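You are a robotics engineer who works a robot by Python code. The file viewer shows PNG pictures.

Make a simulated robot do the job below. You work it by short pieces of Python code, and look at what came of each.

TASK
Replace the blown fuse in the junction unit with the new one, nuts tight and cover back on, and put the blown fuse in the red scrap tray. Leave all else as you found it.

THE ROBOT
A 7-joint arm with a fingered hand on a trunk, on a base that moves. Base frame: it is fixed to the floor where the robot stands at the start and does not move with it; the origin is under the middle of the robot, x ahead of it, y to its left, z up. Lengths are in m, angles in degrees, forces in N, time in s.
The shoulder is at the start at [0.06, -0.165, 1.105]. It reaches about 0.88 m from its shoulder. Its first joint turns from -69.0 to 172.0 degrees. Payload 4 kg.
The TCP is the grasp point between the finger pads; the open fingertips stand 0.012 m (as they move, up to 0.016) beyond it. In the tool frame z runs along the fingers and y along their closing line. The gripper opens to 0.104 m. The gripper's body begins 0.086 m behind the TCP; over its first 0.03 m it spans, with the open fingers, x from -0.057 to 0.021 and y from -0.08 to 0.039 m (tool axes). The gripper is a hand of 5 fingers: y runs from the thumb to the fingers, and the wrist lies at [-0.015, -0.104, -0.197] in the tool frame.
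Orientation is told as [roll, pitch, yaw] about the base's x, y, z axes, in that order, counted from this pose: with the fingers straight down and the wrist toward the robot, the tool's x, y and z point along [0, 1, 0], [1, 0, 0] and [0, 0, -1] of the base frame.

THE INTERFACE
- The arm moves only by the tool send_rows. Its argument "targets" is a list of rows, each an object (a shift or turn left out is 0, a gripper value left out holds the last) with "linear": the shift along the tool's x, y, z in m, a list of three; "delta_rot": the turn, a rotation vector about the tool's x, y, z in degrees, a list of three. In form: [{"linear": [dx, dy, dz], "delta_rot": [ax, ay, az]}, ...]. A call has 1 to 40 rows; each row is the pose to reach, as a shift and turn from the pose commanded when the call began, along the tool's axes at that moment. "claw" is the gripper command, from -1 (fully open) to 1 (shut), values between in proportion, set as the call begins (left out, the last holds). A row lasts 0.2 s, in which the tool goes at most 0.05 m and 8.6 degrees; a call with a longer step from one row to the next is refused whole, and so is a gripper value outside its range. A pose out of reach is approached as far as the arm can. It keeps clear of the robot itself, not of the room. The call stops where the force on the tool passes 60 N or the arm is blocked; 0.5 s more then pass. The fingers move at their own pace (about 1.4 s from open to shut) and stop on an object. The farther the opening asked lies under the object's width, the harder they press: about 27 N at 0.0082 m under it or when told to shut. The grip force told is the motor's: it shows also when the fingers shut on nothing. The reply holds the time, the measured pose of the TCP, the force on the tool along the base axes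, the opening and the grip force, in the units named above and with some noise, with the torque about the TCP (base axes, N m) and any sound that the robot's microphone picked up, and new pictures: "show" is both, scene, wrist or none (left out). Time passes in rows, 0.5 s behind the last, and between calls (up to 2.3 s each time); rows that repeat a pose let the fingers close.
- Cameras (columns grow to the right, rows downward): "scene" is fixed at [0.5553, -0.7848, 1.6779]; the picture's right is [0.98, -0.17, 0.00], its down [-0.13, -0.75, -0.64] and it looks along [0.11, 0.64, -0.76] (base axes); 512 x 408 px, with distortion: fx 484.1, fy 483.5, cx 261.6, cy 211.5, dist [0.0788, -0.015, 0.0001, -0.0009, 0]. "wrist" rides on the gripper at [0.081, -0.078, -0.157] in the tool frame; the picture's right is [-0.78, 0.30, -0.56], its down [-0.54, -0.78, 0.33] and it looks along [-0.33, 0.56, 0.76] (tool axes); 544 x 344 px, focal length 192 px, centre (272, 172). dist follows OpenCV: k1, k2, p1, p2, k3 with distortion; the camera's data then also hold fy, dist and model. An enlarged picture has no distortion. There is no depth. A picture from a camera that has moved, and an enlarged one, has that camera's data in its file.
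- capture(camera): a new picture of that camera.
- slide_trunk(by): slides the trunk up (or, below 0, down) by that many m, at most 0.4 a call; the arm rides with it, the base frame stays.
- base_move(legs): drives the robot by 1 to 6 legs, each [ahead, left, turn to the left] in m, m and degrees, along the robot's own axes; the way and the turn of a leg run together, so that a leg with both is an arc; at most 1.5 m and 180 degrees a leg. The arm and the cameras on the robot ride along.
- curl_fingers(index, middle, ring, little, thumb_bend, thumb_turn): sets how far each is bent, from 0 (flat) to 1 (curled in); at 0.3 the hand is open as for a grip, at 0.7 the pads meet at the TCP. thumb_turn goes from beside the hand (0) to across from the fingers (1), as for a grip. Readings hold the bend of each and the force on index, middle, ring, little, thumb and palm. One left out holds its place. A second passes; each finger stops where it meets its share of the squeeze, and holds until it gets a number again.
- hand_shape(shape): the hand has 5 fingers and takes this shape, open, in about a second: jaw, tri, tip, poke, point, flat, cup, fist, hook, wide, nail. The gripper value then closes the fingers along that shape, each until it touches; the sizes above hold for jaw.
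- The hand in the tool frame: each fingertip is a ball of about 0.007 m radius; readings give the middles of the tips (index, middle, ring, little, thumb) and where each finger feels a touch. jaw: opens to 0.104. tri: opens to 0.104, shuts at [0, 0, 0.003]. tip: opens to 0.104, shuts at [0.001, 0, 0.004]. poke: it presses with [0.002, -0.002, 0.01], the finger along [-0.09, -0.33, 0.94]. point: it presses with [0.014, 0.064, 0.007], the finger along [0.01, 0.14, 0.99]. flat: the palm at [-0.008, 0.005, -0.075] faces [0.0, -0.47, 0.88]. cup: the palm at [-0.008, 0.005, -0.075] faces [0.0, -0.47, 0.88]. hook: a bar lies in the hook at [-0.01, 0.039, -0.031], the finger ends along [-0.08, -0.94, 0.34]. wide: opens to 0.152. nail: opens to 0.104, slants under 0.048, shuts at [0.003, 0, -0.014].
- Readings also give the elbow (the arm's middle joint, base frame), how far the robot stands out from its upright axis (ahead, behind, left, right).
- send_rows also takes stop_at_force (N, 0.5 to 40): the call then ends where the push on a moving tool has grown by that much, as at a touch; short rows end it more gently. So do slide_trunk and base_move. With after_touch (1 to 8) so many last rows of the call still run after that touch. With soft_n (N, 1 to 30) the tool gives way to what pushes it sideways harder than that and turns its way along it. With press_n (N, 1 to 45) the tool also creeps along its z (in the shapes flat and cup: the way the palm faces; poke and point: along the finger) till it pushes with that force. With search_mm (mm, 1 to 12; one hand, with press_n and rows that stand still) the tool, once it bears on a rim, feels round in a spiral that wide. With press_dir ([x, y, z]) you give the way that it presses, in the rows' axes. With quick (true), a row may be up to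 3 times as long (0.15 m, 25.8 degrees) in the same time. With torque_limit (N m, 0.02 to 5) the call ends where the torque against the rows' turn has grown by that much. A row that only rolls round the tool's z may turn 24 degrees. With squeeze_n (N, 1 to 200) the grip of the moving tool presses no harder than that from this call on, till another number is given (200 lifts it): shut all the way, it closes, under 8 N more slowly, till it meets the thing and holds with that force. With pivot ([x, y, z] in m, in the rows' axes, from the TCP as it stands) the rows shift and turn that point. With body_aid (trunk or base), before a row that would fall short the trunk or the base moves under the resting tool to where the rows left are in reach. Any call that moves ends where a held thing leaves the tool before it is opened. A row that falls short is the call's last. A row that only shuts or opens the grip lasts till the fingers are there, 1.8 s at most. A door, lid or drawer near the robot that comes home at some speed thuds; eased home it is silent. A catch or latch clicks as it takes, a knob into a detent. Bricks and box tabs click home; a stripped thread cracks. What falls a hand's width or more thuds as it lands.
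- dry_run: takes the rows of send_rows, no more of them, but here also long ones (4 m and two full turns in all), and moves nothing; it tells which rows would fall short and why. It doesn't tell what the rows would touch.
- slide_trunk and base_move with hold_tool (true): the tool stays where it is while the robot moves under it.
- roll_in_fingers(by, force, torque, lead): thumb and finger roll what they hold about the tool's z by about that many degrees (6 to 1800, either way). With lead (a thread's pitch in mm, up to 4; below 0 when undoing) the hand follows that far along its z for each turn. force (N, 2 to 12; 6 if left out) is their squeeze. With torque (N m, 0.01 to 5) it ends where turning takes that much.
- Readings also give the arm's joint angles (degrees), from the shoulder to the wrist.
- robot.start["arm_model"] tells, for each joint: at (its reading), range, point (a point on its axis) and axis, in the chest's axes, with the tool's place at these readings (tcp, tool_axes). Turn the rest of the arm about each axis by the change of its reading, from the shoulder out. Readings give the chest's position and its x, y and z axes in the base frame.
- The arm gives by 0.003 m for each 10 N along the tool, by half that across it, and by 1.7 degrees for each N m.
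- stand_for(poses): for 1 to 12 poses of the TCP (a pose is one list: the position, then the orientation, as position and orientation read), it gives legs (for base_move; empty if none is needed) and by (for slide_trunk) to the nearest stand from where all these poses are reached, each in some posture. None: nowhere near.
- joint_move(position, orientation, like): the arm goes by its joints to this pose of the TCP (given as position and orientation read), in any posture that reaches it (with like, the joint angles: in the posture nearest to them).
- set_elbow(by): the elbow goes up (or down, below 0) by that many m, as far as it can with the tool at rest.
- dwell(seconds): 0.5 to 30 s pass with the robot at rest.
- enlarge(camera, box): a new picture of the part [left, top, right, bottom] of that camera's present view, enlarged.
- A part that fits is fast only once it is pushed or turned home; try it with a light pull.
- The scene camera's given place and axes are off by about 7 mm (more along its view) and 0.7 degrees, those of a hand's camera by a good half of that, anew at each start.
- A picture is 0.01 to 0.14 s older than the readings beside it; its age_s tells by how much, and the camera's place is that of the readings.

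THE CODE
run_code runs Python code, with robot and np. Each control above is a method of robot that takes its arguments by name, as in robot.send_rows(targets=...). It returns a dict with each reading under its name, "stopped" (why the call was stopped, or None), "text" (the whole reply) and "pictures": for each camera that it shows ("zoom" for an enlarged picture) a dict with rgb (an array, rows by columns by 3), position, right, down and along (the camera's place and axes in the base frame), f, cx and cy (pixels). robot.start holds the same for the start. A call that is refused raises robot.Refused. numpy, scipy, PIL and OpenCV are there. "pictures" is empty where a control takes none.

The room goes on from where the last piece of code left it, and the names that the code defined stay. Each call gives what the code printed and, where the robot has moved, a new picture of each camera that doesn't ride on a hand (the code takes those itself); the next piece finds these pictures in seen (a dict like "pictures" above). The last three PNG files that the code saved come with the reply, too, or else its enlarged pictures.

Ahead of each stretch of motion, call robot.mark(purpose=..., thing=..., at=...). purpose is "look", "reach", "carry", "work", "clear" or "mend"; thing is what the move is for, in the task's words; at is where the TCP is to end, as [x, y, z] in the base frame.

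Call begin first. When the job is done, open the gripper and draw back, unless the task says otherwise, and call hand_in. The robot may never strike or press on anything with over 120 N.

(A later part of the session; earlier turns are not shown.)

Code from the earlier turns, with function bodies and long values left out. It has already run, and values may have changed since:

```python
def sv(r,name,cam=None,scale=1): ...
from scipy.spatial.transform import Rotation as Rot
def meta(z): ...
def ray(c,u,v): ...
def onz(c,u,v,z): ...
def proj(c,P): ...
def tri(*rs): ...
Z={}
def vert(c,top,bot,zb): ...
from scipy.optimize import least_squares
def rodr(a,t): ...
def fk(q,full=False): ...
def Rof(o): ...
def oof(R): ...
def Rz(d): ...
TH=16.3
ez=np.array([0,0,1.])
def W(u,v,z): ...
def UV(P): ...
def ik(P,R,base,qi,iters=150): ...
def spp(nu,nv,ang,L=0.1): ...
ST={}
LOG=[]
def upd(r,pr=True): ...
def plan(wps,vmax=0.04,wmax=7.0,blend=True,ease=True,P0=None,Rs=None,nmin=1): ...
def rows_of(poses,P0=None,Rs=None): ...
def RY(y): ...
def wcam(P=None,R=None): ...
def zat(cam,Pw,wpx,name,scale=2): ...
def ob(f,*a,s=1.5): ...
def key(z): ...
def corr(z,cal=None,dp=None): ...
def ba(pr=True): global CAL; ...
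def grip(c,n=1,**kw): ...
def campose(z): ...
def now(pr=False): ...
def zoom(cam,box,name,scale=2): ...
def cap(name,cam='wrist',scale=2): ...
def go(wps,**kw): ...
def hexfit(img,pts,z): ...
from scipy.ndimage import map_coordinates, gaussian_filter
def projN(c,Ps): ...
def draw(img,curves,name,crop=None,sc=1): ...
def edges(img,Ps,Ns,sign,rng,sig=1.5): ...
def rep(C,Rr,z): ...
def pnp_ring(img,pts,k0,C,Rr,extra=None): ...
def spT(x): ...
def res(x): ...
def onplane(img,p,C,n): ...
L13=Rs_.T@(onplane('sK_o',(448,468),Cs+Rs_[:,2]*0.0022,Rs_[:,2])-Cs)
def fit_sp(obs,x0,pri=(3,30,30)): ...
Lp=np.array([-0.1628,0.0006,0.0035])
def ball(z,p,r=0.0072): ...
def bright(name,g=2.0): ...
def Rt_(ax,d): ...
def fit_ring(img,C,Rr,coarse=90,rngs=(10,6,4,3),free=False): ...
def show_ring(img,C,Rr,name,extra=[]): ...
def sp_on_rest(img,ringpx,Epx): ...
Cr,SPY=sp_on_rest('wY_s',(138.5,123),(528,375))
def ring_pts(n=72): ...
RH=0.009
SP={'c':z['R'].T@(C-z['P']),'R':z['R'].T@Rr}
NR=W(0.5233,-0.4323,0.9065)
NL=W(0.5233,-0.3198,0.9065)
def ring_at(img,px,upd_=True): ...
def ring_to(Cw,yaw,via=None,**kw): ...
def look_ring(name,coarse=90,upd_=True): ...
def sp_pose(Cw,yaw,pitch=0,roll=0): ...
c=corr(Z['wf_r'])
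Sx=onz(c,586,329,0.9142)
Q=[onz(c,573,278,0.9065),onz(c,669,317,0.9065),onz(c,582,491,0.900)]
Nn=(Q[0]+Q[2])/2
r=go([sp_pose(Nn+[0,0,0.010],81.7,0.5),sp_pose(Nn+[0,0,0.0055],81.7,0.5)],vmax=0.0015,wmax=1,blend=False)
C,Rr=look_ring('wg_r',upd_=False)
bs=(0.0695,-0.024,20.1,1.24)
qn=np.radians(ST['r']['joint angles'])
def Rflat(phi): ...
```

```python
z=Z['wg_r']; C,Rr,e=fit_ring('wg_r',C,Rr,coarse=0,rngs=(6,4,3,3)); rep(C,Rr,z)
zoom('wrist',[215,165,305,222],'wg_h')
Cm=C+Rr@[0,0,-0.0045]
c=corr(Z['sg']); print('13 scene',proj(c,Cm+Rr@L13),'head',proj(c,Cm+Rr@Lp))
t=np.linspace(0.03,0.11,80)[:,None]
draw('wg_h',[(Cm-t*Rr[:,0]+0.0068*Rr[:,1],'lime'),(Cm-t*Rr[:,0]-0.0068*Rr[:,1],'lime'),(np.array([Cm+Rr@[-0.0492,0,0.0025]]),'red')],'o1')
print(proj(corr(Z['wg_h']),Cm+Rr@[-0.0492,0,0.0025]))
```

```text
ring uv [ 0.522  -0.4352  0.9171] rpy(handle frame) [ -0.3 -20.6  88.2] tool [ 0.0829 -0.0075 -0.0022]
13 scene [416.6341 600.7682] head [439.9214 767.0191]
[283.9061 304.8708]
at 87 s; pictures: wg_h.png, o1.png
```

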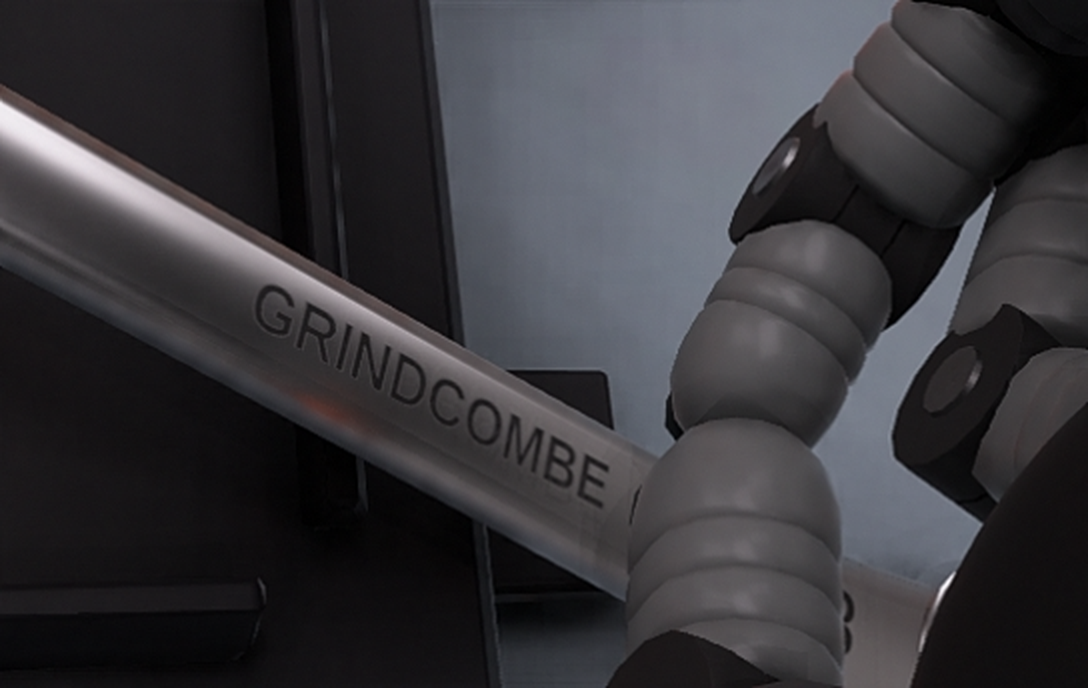

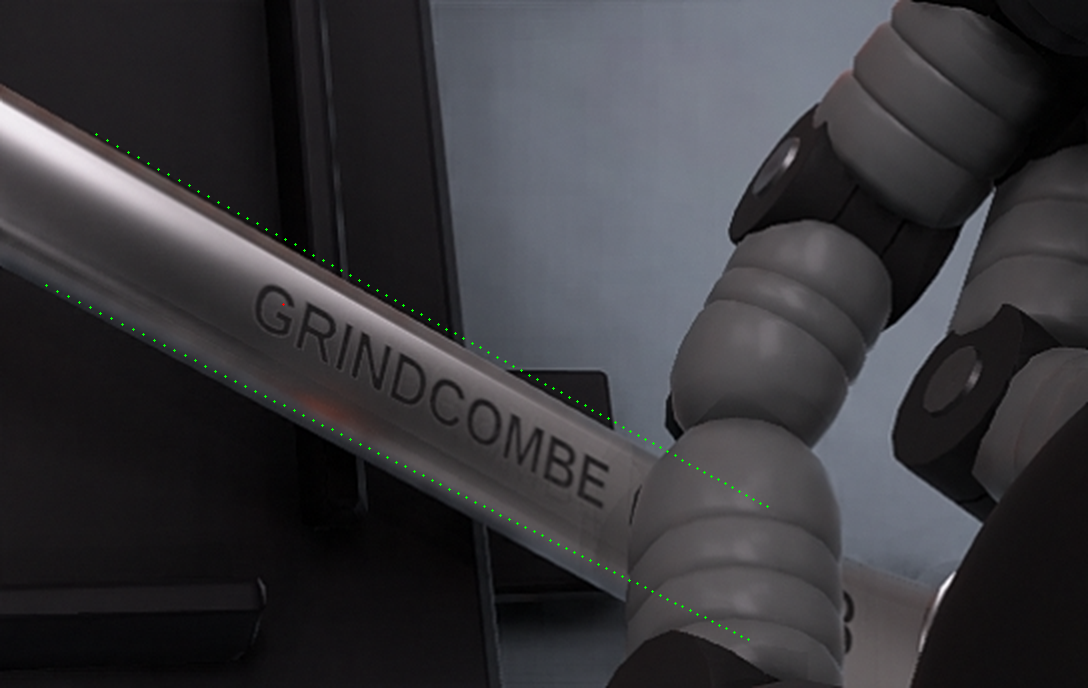

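```python
LG=np.array([-0.0492,0,0.0026]);LE=np.array([-0.0866,0,0.0026]);LT=np.array([0,0,0.0045])
q=projN(corr(Z['wg_r']),C[None])[0]
x0=np.r_[Cm,Rot.from_matrix(Rr).as_euler('xyz',degrees=True)]
Cm,Rm=fit_sp([('wg_r',LT,q),('wg_h',LG,(274,310)),('wg_h',LE,(594,480)),('sg',L13,(415,608)),('sg',LT,(365,164))],x0,pri=(0.5,1,1))
FL=np.diag([1,-1,-1.])
tipmid=np.array([0.0028,-0.0006,-0.0143])
def pinch_pose(Cm,Rm,along,up=0.0038):
    R=Rm@FL; return Cm+Rm@[-along,0,up]-R@tipmid,R
Pg,Rg=pinch_pose(Cm,Rm,0.085); print(UV(Pg),oof(Rg))
robot.mark(purpose='mend',thing='spanner, deeper nail pinch',at=Pg.round(4).tolist())
r=go([(Pg-0.012*Rg[:,2],Rg),(Pg-0.004*Rg[:,2],Rg)],vmax=0.008,wmax=6,claw=0.5)
print(r['fingertips'])
zoom('wrist',[225,172,335,241],'wh_f')
zat('wrist',C,90,'wh_r')
```

```text
spanner [ 0.5234 -0.4339  0.911 ] [ -0.3 -21.   87.7] [-0.1  1.5  1.5 -2.  -1.   2.   1.1 -4.1  2.3  0.1  0.2 -0.4 -0.5]
[ 0.4991 -0.5082  0.8698] [20.963  -0.2357 -2.4313]
t 89.4 P [0.6212, -0.3501, 0.8727] uv [ 0.498  -0.5104  0.8727] o [20.9, -0.2, -2.1] F [0.3, 0.0, -0.5] T [-0.04, -0.02, 0.04] w 0.0264 ff 0.0 stop None
    ["joints allow a turn about the tool's z of: [170.0, -60.0]"]
    err mm [-0.4 -1.  -0.9] q [-7.5, 103.6, -44.5, 97.2, 55.7, 6.2, 73.8]
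    settled err mm [-0.9 -0.8 -1. ] [-0.07  0.07  0.13]
[[0.0018, 0.0203, -0.0141], [-0.0077, -0.0039, -0.0459], [-0.0246, -0.0072, -0.0554], [-0.0359, -0.0075, -0.062], [0.002, -0.0202, -0.0149]]
at 89 s; pictures: scene, wh_f.png, wh_r.png
```

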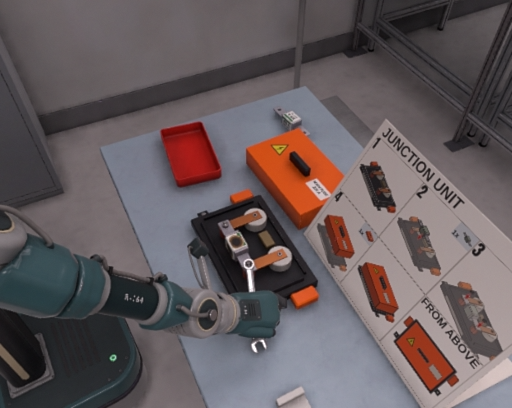

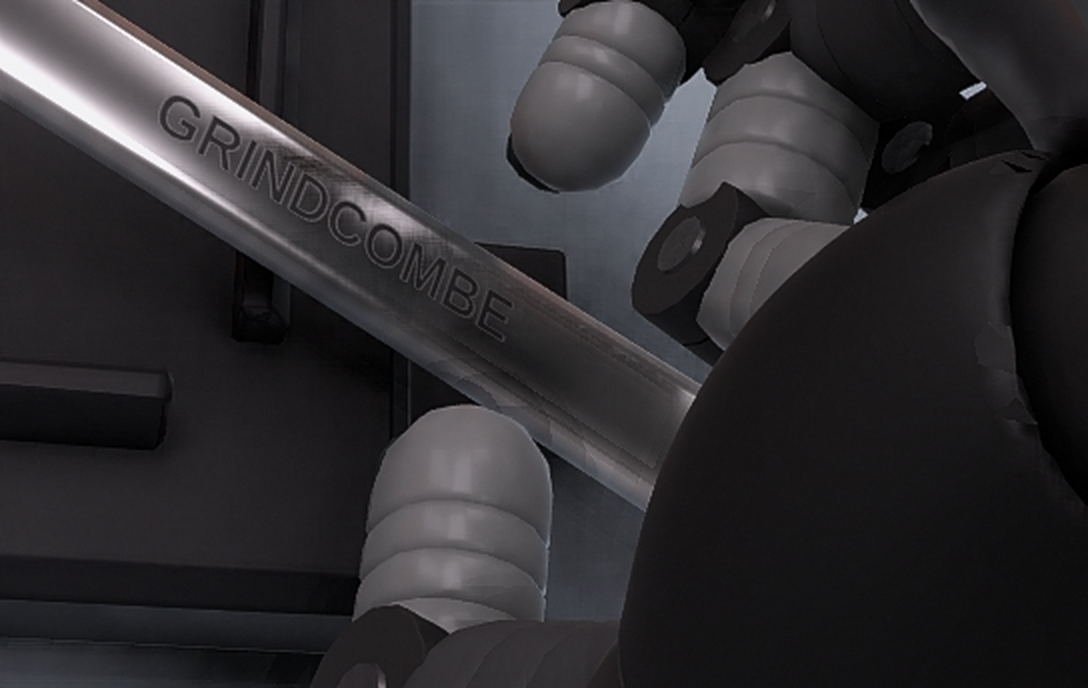

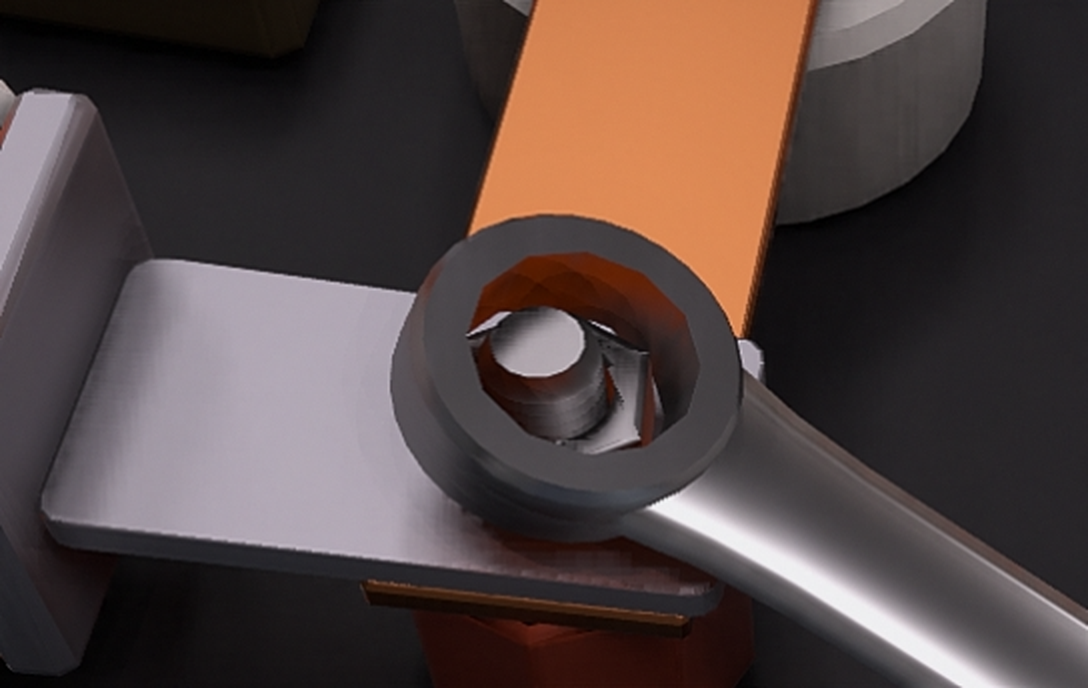

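```python
z=Z['wh_r']; C,Rr=ring_at('wh_r',(583,353),upd_=False) if False else fit_ring('wh_r',C,Rr,coarse=30,rngs=(10,6,4,3))[:2]; rep(C,Rr,z)
q=projN(corr(z),C[None])[0]; print(q)
def inhand(obs,x0,pri=(0.5,2,2)):
    Cm,Rm=fit_sp(obs,x0,pri); z=Z[obs[0][0]]
    print('  tool: ring',z['R'].T@(Cm-z['P']),'a085',z['R'].T@(Cm+Rm@[-0.085,0,0]-z['P'])); return Cm,Rm
Cm2,Rm2=inhand([('wh_r',LT,q),('wh_f',LG,(180,118)),('wh_f',LE,(497,317))],np.r_[Cm,-0.3,-20.8,88],pri=(0.3,0.3,2))
z=Z['wZ_r']; C_,R_,e=fit_ring('wZ_r',Cr,Rz(107),coarse=36); q_=projN(corr(z),C_[None])[0]
_=inhand([('wZ_r',LT,q_),('wZ_f',LG,(207,111)),('wZ_f',LE,(519,310))],np.r_[Cr-[0,0,0.0045],1.7,0,107],pri=(0.3,0.1,2))
z=Z['wh_r']; print('by world pose',z['R'].T@(Cm+Rm@[-0.085,0,0]-z['P']))
```

```text
ring uv [ 0.5207 -0.4352  0.9162] rpy(handle frame) [ -0.5 -20.9  88.5] tool [ 0.0887 -0.0017 -0.0128]
[587.0017 351.5576]
spanner [ 0.5223 -0.4334  0.9105] [ -0.3 -20.7  87.5] [-0.4  0.3  1.2 -1.  -0.8  0.6  0.1  0.3 -0.3]
  tool: ring [ 0.0888 -0.0009 -0.0067] a085 [ 0.0038 -0.0013 -0.007 ]
spanner [ 0.4781 -0.6459  0.8689] [  1.7   0.  106.6] [-0.5  0.3  1.5 -1.  -1.   0.7  0.1  0.1 -0.2]
  tool: ring [ 0.0869  0.001  -0.0074] a085 [ 0.0019  0.0004 -0.0072]
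by world pose [ 0.0039  0.0003 -0.0071]
at 89 s; pictures: none, as the robot has not moved
```

```python
def rel(lin=(0,0,0),rot=(0,0,0),n=2,**kw):
    rows=[{'linear':[float(x)*(i+1)/n for x in lin],'delta_rot':[float(x)*(i+1)/n for x in rot]} for i in range(n)]
    return upd(robot.send_rows(targets=rows,**kw))
r=rel((0.002,0,0.003),n=2)
r=grip(1.0,squeeze_n=14)
print(r['finger forces'],r['fingertips'])
zoom('wrist',[225,172,335,241],'wi_f')
z=Z['wh_r']; SP={'c':z['R'].T@(C-z['P'])-[0.002,0,0.003],'R':z['R'].T@Rr}
C,Rr=look_ring('wi_r',coarse=36)
```

```text
t 90.1 P [0.6217, -0.3474, 0.8707] uv [ 0.4992 -0.5079  0.8707] o [20.9, -0.2, -2.1] F [-0.8, -0.4, 0.5] T [0.0, 0.04, -0.01] w 0.0264 ff 0.1 stop None
    ["joints allow a turn about the tool's z of: [170.0, -60.0]"]
t 91.8 P [0.6214, -0.3473, 0.8711] uv [ 0.4989 -0.5077  0.8711] o [20.9, -0.2, -2.1] F [0.3, -0.3, 1.1] T [0.0, 0.01, 0.05] w 0.0071 ff 4.7 stop None
    ['mean force: [-0.15, -0.24, 0.45]', 'touch: [[0.0021, 0.0047, -0.0094], -, -, -, [0.0017, -0.0086, -0.0093]]', "joints allow a turn about the tool's z of: [170.0, -60.0]"]
[6.7, 0.0, 0.0, 0.0, 7.6, 0.0] [[0.0029, 0.0104, -0.0124], [-0.0083, -0.0043, -0.0507], [-0.0243, -0.0054, -0.0591], [-0.0371, -0.0069, -0.0653], [0.0026, -0.0138, -0.0151]]
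fit 0.27 ring uv [ 0.5213 -0.4349  0.9168] rpy(handle frame) [ -1.  -20.1  87.1] tool [ 0.0858 -0.0015 -0.0148]
at 92 s; pictures: scene, wi_f.png, wi_r.png
```

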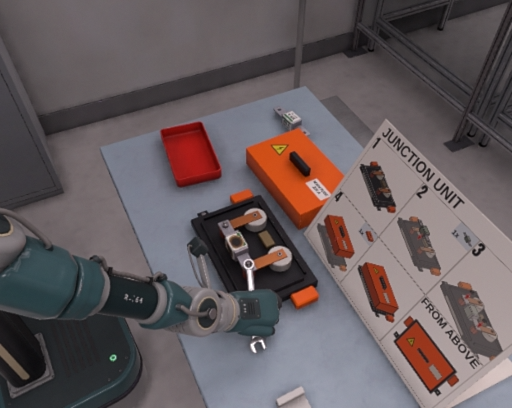

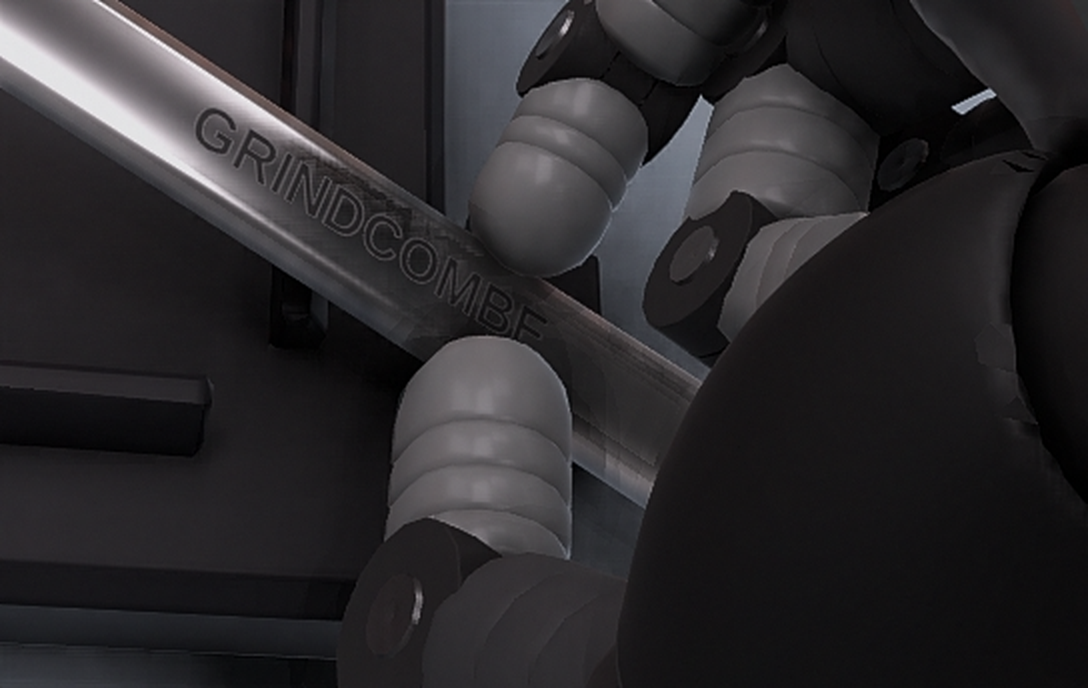

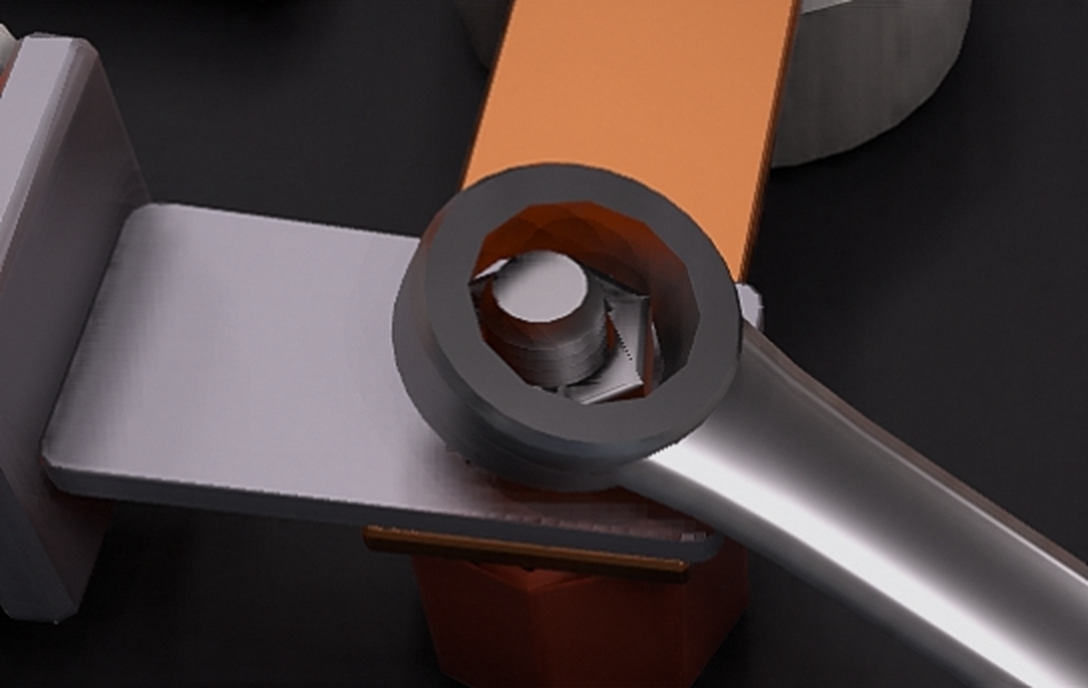

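```python
def pivot_go(piv,Rw_from,Rw_to,shift=(0,0,0),step=3.0,**kw):
    P,R=now(); D=Rot.from_matrix(Rw_to@Rw_from.T).as_rotvec(); n=max(2,int(np.ceil(np.degrees(np.linalg.norm(D))/step)))
    ps=[]
    for i in range(1,n+1):
        Rd=Rot.from_rotvec(D*i/n).as_matrix(); ps.append((piv+Rd@(P-piv)+np.array(shift)*i/n,Rd@R))
    r=upd(robot.send_rows(targets=rows_of(ps),**kw)); print('   ',r['finger forces'],r['fingertips'][0],r['fingertips'][4]); return r
def RE(*a): return Rot.from_euler('xyz',a,degrees=True).as_matrix()
robot.mark(purpose='work',thing='spanner onto the right nut',at=W(0.49,-0.51,0.895).round(4).tolist())
piv=C+Rr@[-0.007,0,-0.009]
r=pivot_go(piv,Rr,RE(0,-7,82.5),step=2.5)
zoom('wrist',[225,172,335,241],'wj_f')
C,Rr=look_ring('wj_r',coarse=60)
```

```text
t 93.8 P [0.6144, -0.352, 0.888] uv [ 0.4909 -0.5103  0.888 ] o [8.2, 1.0, -6.5] F [0.3, -0.1, 0.1] T [0.01, -0.02, -0.02] w 0.007 ff 4.9 stop None
    ['touch: [[0.0019, 0.0052, -0.0095], -, -, -, [0.0009, -0.0092, -0.0086]]', "joints allow a turn about the tool's z of: [150.0, -10.0]"]
    [6.7, 0.1, 0.0, 0.0, 8.9, 0.0] [0.0029, 0.0104, -0.0124] [0.0017, -0.0141, -0.0151]
fit 0.25 ring uv [ 0.5208 -0.4342  0.919 ] rpy(handle frame) [-0.6 -9.  83.5] tool [ 0.0856 -0.0022 -0.0171]
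at 94 s; pictures: scene, wj_f.png, wj_r.png
```

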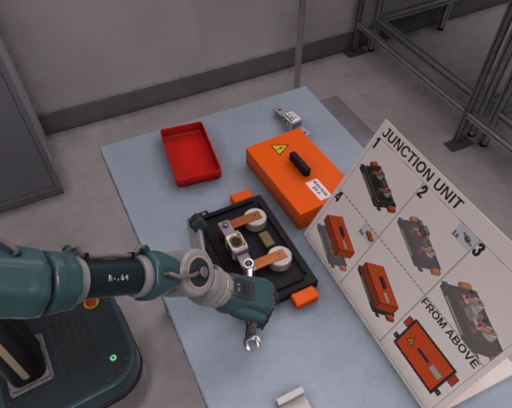

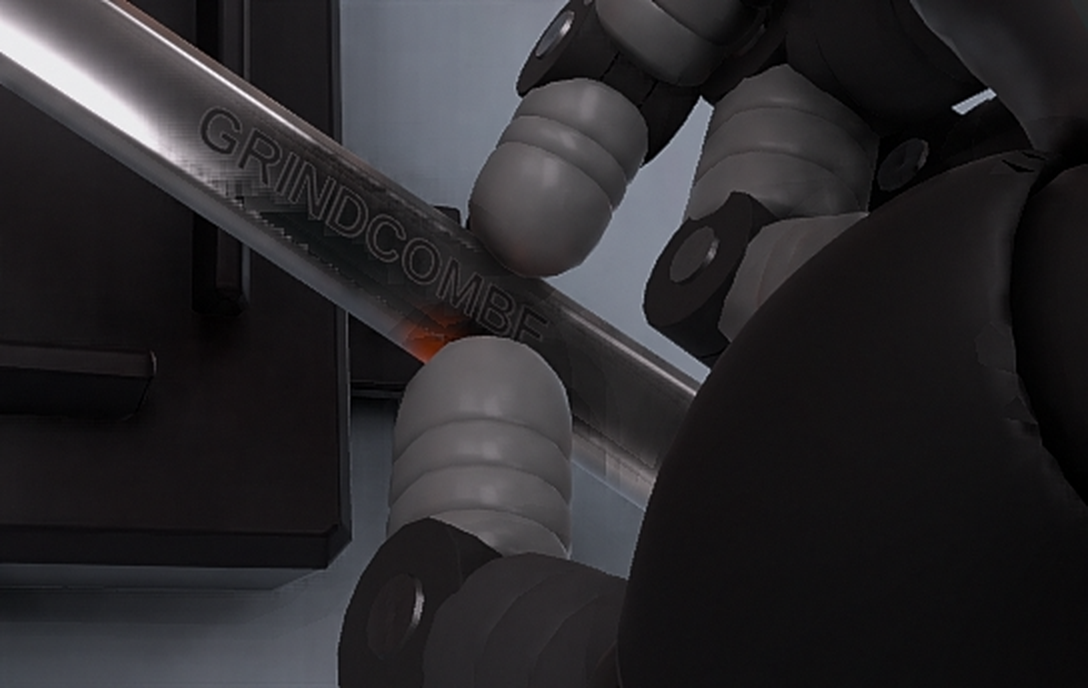

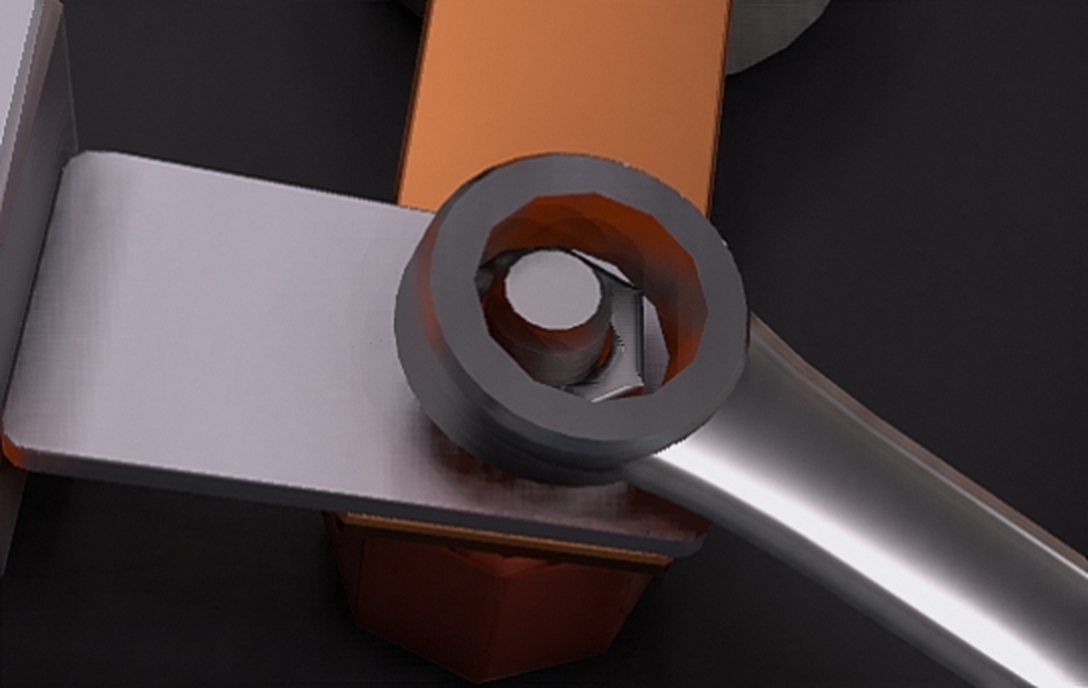

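```python
def fit_circle(img,C0,rad,coarse=30):
    """horizontal circle at fixed height: returns its centre pixel"""
    z=Z[img];c=corr(z); a=np.linspace(0,2*np.pi,48,endpoint=False); N=np.stack([np.cos(a),np.sin(a),0*a],1)
    g=gaussian_filter(z['rgb'].astype(float).mean(2),1.5)
    p1=projN(c,C0+0.85*rad*N);p2=projN(c,C0+1.15*rad*N)
    def val(p,s): return map_coordinates(g,[p[:,1]+s[1]-.5,p[:,0]+s[0]-.5],order=1,mode='nearest')
    s=max([(x,y) for x in range(-coarse,coarse+1,2) for y in range(-coarse,coarse+1,2)],key=lambda s:np.minimum(np.abs(val(p1,s)-val(p2,s)),40).mean()-3*np.abs(np.diff(val(p1,s))).mean())
    C=onz(c,*(projN(c,C0[None])[0]+s),C0[2]); r_=rad
    for rng in (5,3):
        e,n,st=edges(img,C+r_*N,N,0,rng,1.2); ok=st>1.5
        f=least_squares(lambda x:((projN(c,C+[x[0],x[1],0]+(r_+x[2])*N[ok])-e[ok])*n[ok]).sum(1),np.zeros(3),x_scale=1e-4,loss='soft_l1',f_scale=0.5)
        C=C+[f.x[0],f.x[1],0]; r_+=f.x[2]
    return C,r_
SR=W(0.5233,-0.4323,0.9142); SL=W(0.5233,-0.3198,0.9142)
def rel_nut(img,C,Rr,S0):
    Sx,rad=fit_circle(img,S0,0.003,36); Cb=C+Rr@[0,0,-RH]; d=Cb-Sx+[0,0,0.0077]
    fw=Rr[:,0].copy();fw[2]=0;fw/=np.linalg.norm(fw)
    print('stud',UV(Sx),round(rad*1000,2),'ring bottom rel. nut top: fwd %.1f left %.1f up %.1f'%(d@fw*1e3,d@np.cross(ez,fw)*1e3,d[2]*1e3)); return Sx
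Sx=rel_nut('wj_r',C,Rr,SR)
a=np.radians(22+60*np.arange(7)); hx=np.stack([np.cos(a),np.sin(a),0*a],1)*0.0075
hexp=np.concatenate([np.linspace(hx[i],hx[i+1],14) for i in range(6)])
show_ring('wj_r',C,Rr,'o1',[(Sx-[0,0,0.0077]+hexp,'cyan')])
```

```text
stud [ 0.5234 -0.432   0.9142] 3.0 ring bottom rel. nut top: fwd -1.7 left 1.4 up 3.6
at 94 s; pictures: o1.png
```

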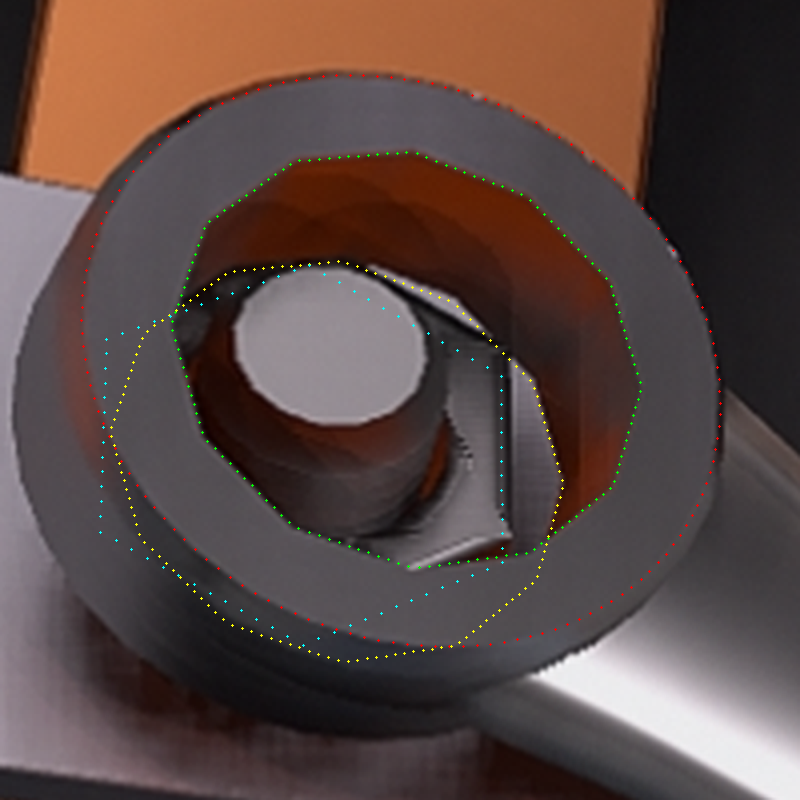

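```python
Sx0,rad=fit_circle('wJ_r',SR,0.003,36); print(UV(Sx0),rad)
for zz in (0.9065,0.9075,0.9085): print(hexfit('wJ_r',[(533,371),(604,428),(594,504),(510,531),(436,472),(446,391)],zz))
c=corr(Z['wJ_r']); print(vert(c,(510,532),(491,560),0.9012))
Sx0,rad=fit_circle('wF_L',SL,0.003,36); print(UV(Sx0),rad)
for zz in (0.9065,0.9085): print(hexfit('wF_L',[(512,264),(625,272),(675,344),(610,413),(489,407),(441,333)],zz))
```

```text
[ 0.5235 -0.4326  0.9142] 0.0030199421044559706
(array([ 0.5246, -0.433 ,  0.9065]), np.float64(0.007504476054637175), np.float64(22.81550174382803))
(array([ 0.5241, -0.4328,  0.9075]), np.float64(0.007461648525105301), np.float64(22.815501743828122))
(array([ 0.5235, -0.4326,  0.9085]), np.float64(0.0074188209955734314), np.float64(22.81550174382793))
(array([ 0.6177, -0.2714,  0.9012]), array([ 0.6178, -0.2712,  0.9069]))
[ 0.5223 -0.3201  0.9142] 0.0029676750918417043
(array([ 0.5229, -0.3195,  0.9065]), np.float64(0.007460735934770813), np.float64(22.89528701657007))
(array([ 0.5224, -0.3201,  0.9085]), np.float64(0.007399230636076832), np.float64(22.895287016569917))
at 94 s; pictures: none, as the robot has not moved
```

```python
DN=0.0057
def rel_nut(img,C,Rr,S0,show=None,ang=22.5):
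    Sx,rad=fit_circle(img,S0,0.003,36); Cb=C+Rr@[0,0,-RH]; d=Cb-Sx+[0,0,DN]
    fw=Rr[:,0].copy();fw[2]=0;fw/=np.linalg.norm(fw)
    print('stud',UV(Sx),round(rad*1000,2),'ring bottom rel. nut top: fwd %.1f left %.1f up %.1f'%(d@fw*1e3,d@np.cross(ez,fw)*1e3,d[2]*1e3))
    if show:
        a=np.radians(ang+60*np.arange(7)); hx=np.stack([np.cos(a),np.sin(a),0*a],1)*0.00742
        show_ring(img,C,Rr,show,[(Sx-[0,0,DN]+np.concatenate([np.linspace(hx[i],hx[i+1],14) for i in range(6)]),'cyan')])
    return Sx,d
fw=Rz(82.5)[:,0]; lf=Rz(82.5)[:,1]
Cb=C+Rr@[0,0,-RH]
r=pivot_go(Cb,Rr,RE(0,-5,82.5),shift=0.0007*fw-0.0014*lf+[0,0,-0.0028],step=1.5)
C,Rr=look_ring('wk_r',coarse=48); Sx,d=rel_nut('wk_r',C,Rr,SR,'o1')
```

```text
t 94.8 P [0.615, -0.3532, 0.8921] uv [ 0.4911 -0.5116  0.8921] o [3.8, 1.6, -7.8] F [-0.1, -0.1, -0.5] T [0.01, -0.05, 0.02] w 0.007 ff 5.4 stop None
    ['touch: [[0.0018, 0.0054, -0.0086], -, -, -, [0.0008, -0.0094, -0.0089]]', "joints allow a turn about the tool's z of: [140.0, -10.0]"]
    [6.9, 0.0, 0.1, 0.1, 10.8, 0.0] [0.0029, 0.0104, -0.0124] [0.0017, -0.0141, -0.0151]
fit 0.25 ring uv [ 0.5217 -0.4344  0.9181] rpy(handle frame) [-1.  -6.9 83.2] tool [ 0.0853 -0.0034 -0.0197]
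stud [ 0.5232 -0.4326  0.9142] 2.98 ring bottom rel. nut top: fwd -1.1 left 0.4 up 0.6
at 95 s; pictures: scene, wk_r.png, o1.png
```

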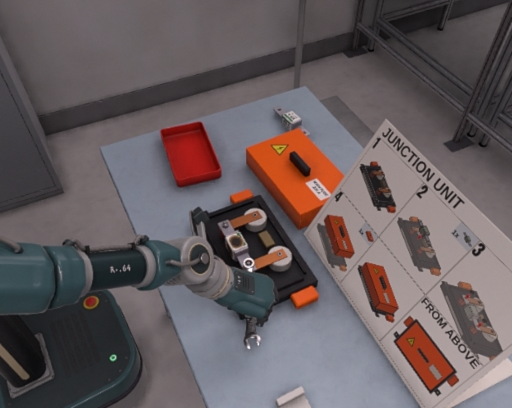

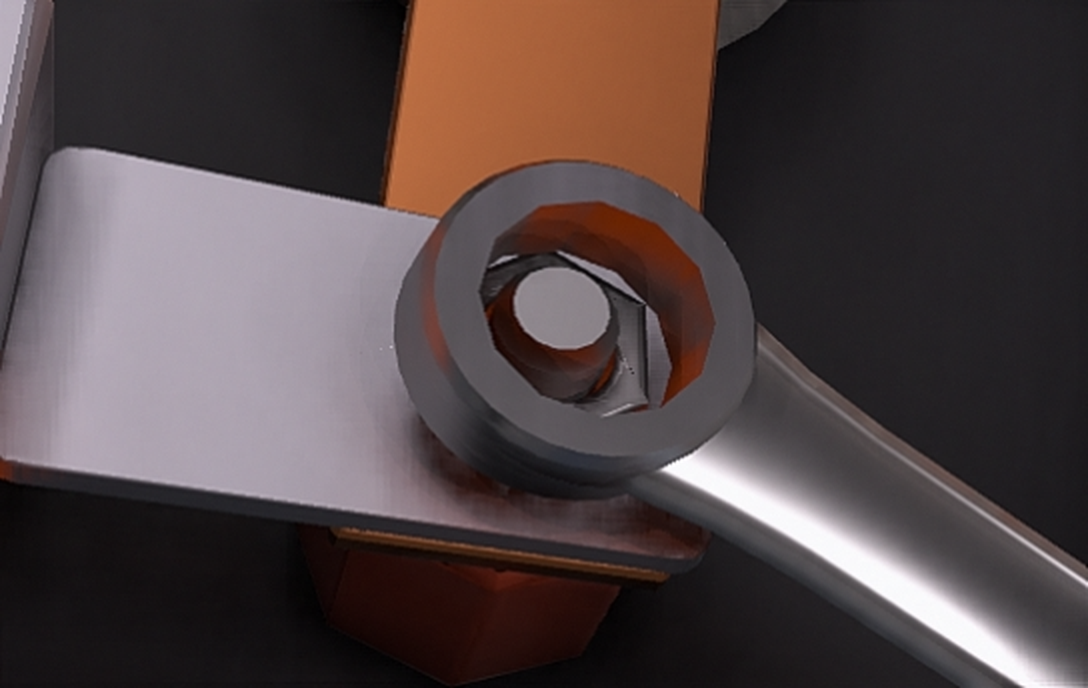

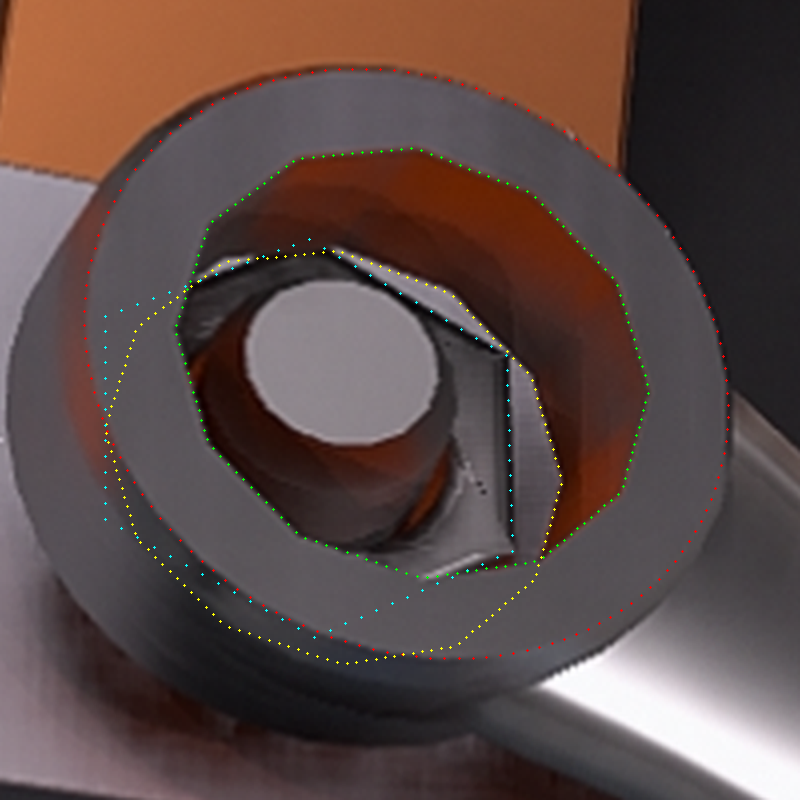

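```python
Cb=C+Rr@[0,0,-RH]
r=pivot_go(Cb,Rr,RE(0,-1.5,82.5),shift=0.0012*fw-0.0005*lf+[0,0,-0.002],step=1.5)
C,Rr=look_ring('wl_r',coarse=48); Sx,d=rel_nut('wl_r',C,Rr,SR,'o1')
zoom('wrist',[225,172,335,241],'wl_f')
```

```text
t 96.1 P [0.6138, -0.3538, 0.8971] uv [ 0.4898 -0.5119  0.8971] o [-1.5, 2.2, -8.4] F [-0.2, -0.1, 0.9] T [0.03, 0.02, -0.04] w 0.0072 ff 8.0 stop None
    ['touch: [[0.0032, 0.0058, -0.01], -, -, -, [0.002, -0.0089, -0.0089]]', "joints allow a turn about the tool's z of: [140.0, -20.0]"]
    [7.7, 0.0, 0.1, 0.1, 9.0, 0.0] [0.0051, 0.0111, -0.0128] [0.0029, -0.0141, -0.0144]
fit 0.25 ring uv [ 0.5223 -0.4311  0.912 ] rpy(handle frame) [-1.8 -0.4 82.7] tool [ 0.086  -0.004  -0.0177]
stud [ 0.5228 -0.4314  0.9142] 2.96 ring bottom rel. nut top: fwd 0.0 left 0.3 up -5.5
at 96 s; pictures: scene, wl_r.png, o1.png, wl_f.png
```

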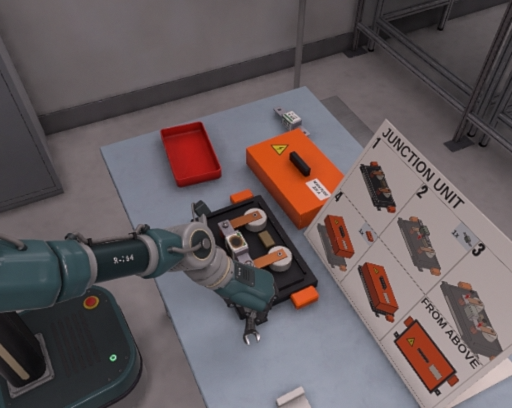

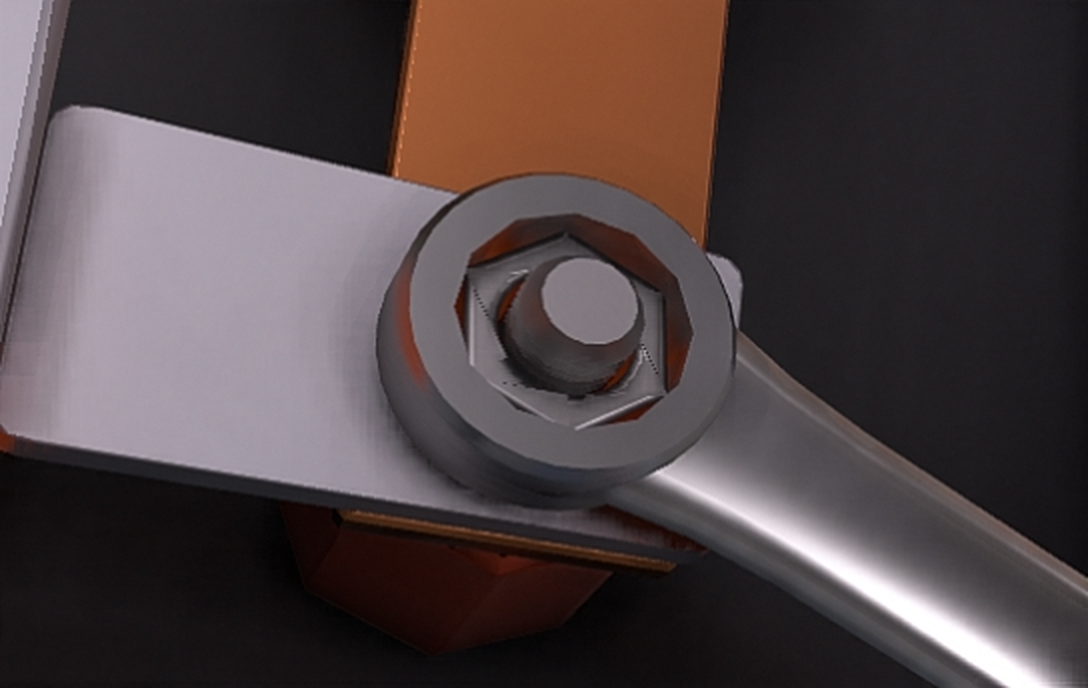

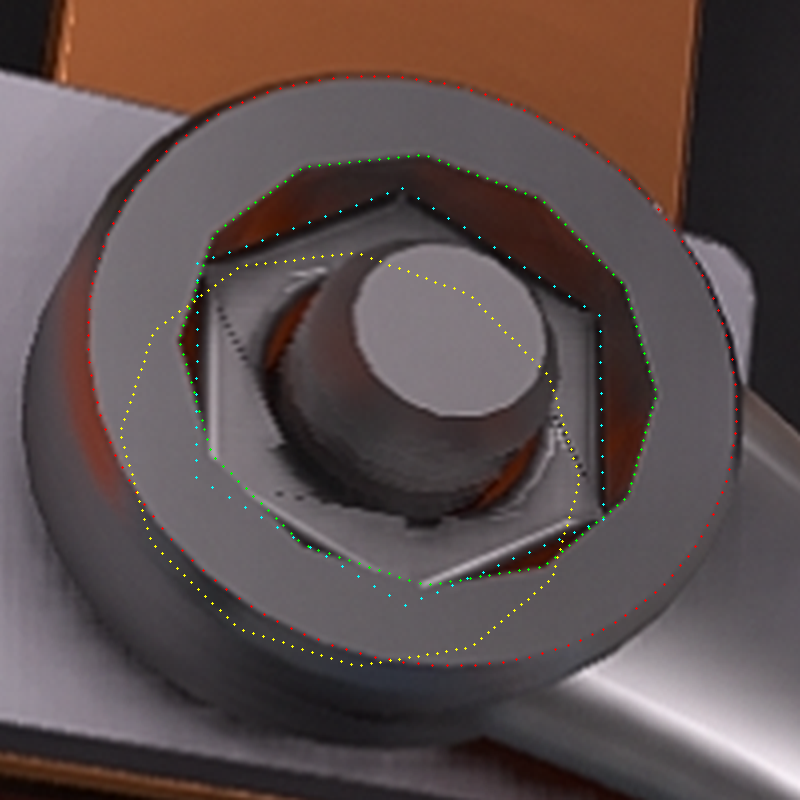

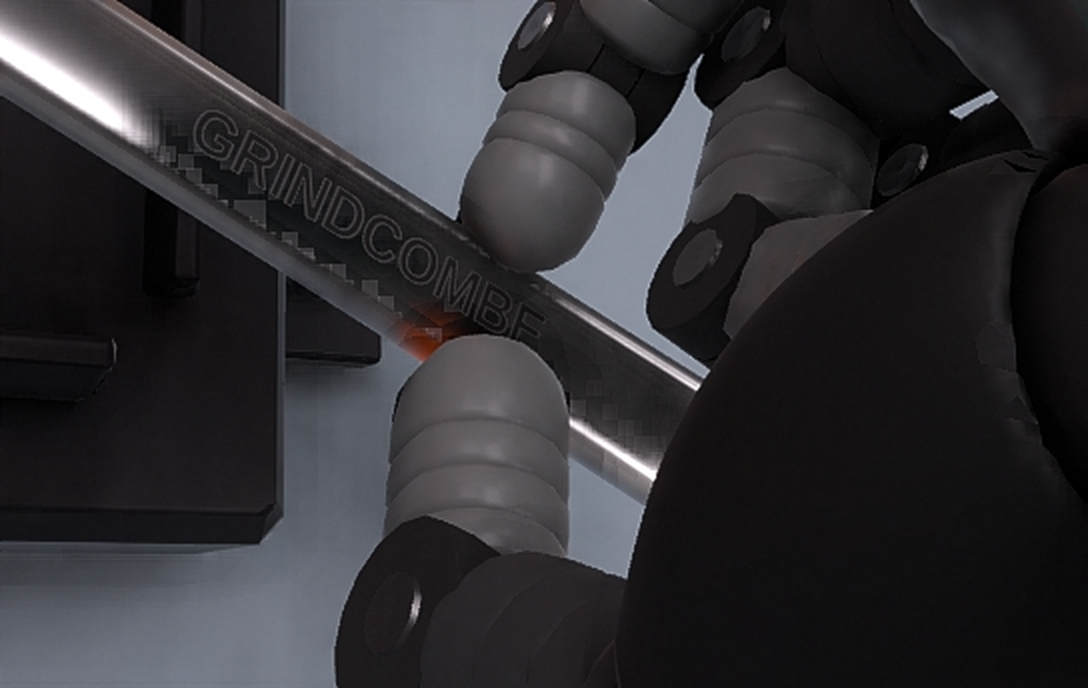

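```python
def swing(ax,deg,step=2.0,dz=0.0,**kw):
    P,R=now(); n=max(1,int(np.ceil(abs(deg)/step))); ps=[]
    for i in range(1,n+1):
        Rd=Rz(deg*i/n); ps.append((ax+Rd@(P-ax)+[0,0,dz*min(1,2*i/n)],Rd@R))
    r=upd(robot.send_rows(targets=rows_of(ps),**kw)); F=np.array(r['wrist_force']); P2=np.array(r['position'])
    print('   ',r['finger forces'],r['fingertips'][0],r['fingertips'][4],'torque on nut',round(-(np.cross(P2-ax,F)[2]+r['torque'][2]),2),'yaw change',round(oof(ST['R'])[2]-oof(R)[2],1)); return r
robot.mark(purpose='work',thing='right nut, loosen with the spanner',at=W(0.52,-0.518,0.897).round(4).tolist())
r=swing(Sx,10,step=1.5,dz=-0.0007,stop_at_force=20)
C,Rr=look_ring('wm_r',coarse=60); Sx,d=rel_nut('wm_r',C,Rr,SR)
zoom('wrist',[225,172,335,241],'wm_f')
```

```text
t 98.0 P [0.6296, -0.3538, 0.8968] uv [ 0.505  -0.5163  0.8968] o [-1.6, 2.3, 1.4] F [-0.5, -4.1, -0.4] T [0.07, 0.08, -0.01] w 0.0056 ff 13.7 stop None
    ['touch: [[0.0027, 0.0041, -0.0105], -, -, -, [0.0001, -0.0085, -0.0077]]', "joints allow a turn about the tool's z of: [150.0, -10.0]"]
    [14.8, 0.1, 0.0, 0.0, 16.9, 0.0] [0.0045, 0.0092, -0.0134] [0.0021, -0.0144, -0.014] torque on nut 0.08 yaw change 9.9
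fit 0.38 ring uv [ 0.5228 -0.4317  0.9119] rpy(handle frame) [-5.7  0.7 94.1] tool [ 0.0858 -0.005  -0.017 ]
stud [ 0.5232 -0.4318  0.9142] 2.96 ring bottom rel. nut top: fwd -0.1 left -0.4 up -5.6
at 98 s; pictures: scene, wm_r.png, wm_f.png
```

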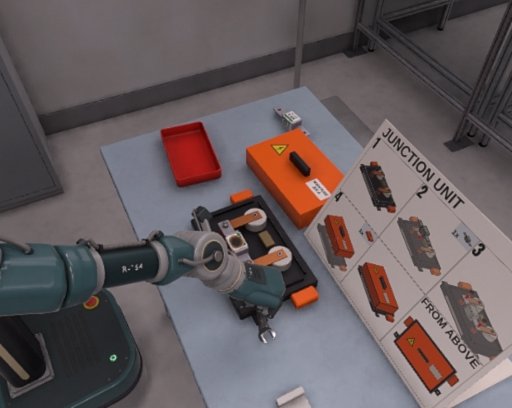

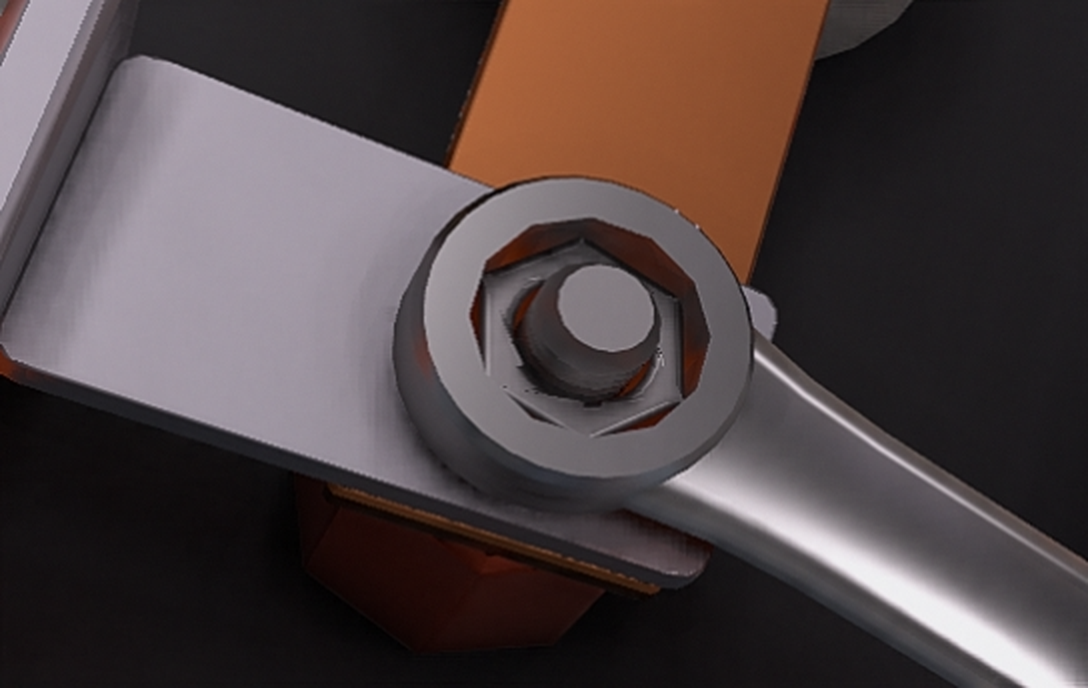

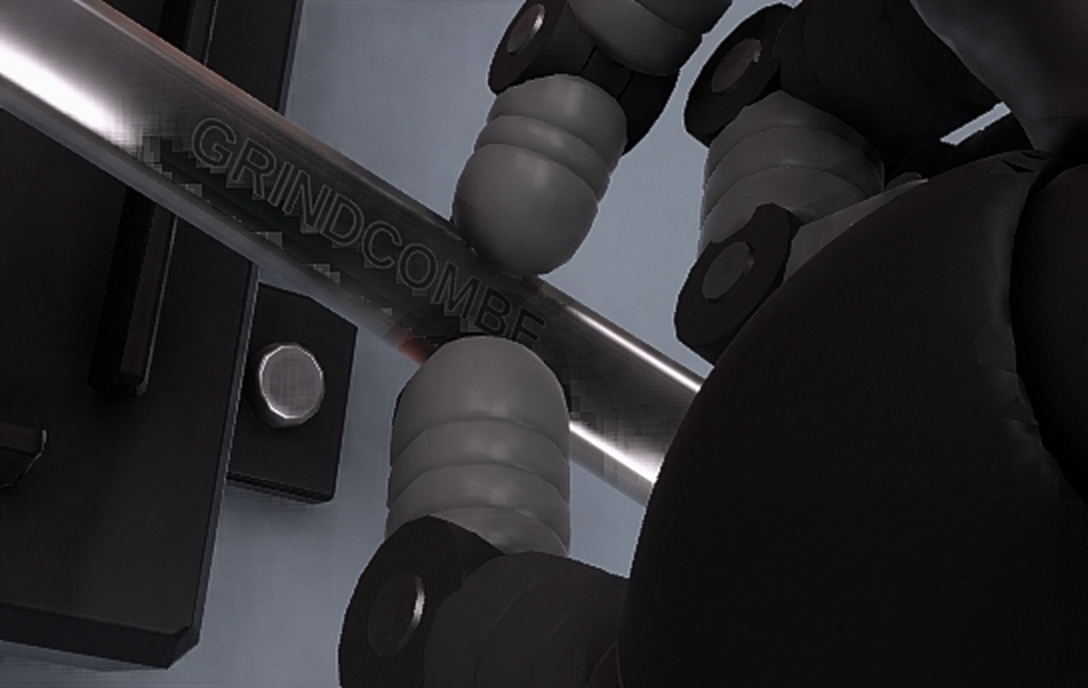

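```python
def hexang(img,pts,Sx):
    c=corr(Z[img]); Q=np.array([onz(c,*p,Sx[2]-DN) for p in pts])-Sx
    a=np.degrees(np.arctan2(Q[:,1],Q[:,0]))%60; print(a.round(1),(np.linalg.norm(Q[:,:2],axis=1)*1e3).round(2),'mean',(np.degrees(np.angle(np.exp(6j*np.radians(a)).sum()))/6)%60)
hexang('wm_r',[(583,238),(680,298),(682,399),(485,273)],Sx)
S_l,_=fit_circle('wl_r',SR,0.003,36); hexang('wl_r',[(567,232),(665,294),(667,393),(468,267)],S_l)
print(LOG[-1].keys())
```

```text
[32.  33.3 33.2 29.7] [7.3  7.39 7.23 7.25] mean 32.08270114210774
[22.2 22.4 24.  20.7] [7.29 7.43 7.32 7.26] mean 22.344594119049493
dict_keys(['stopped', 'clock', 'position', 'orientation', 'wrist_force', 'torque', 'gripper_width', 'finger_force', 'shape', 'bend', 'finger forces', 'fingertips', 'touch', 'joint angles', 'elbow', "joints allow a turn about the tool's z of", 'trunk travel left (down, up)', 'robot x, y, heading', 'stands out', 'chest position', 'chest axes'])
at 98 s; pictures: none, as the robot has not moved
```

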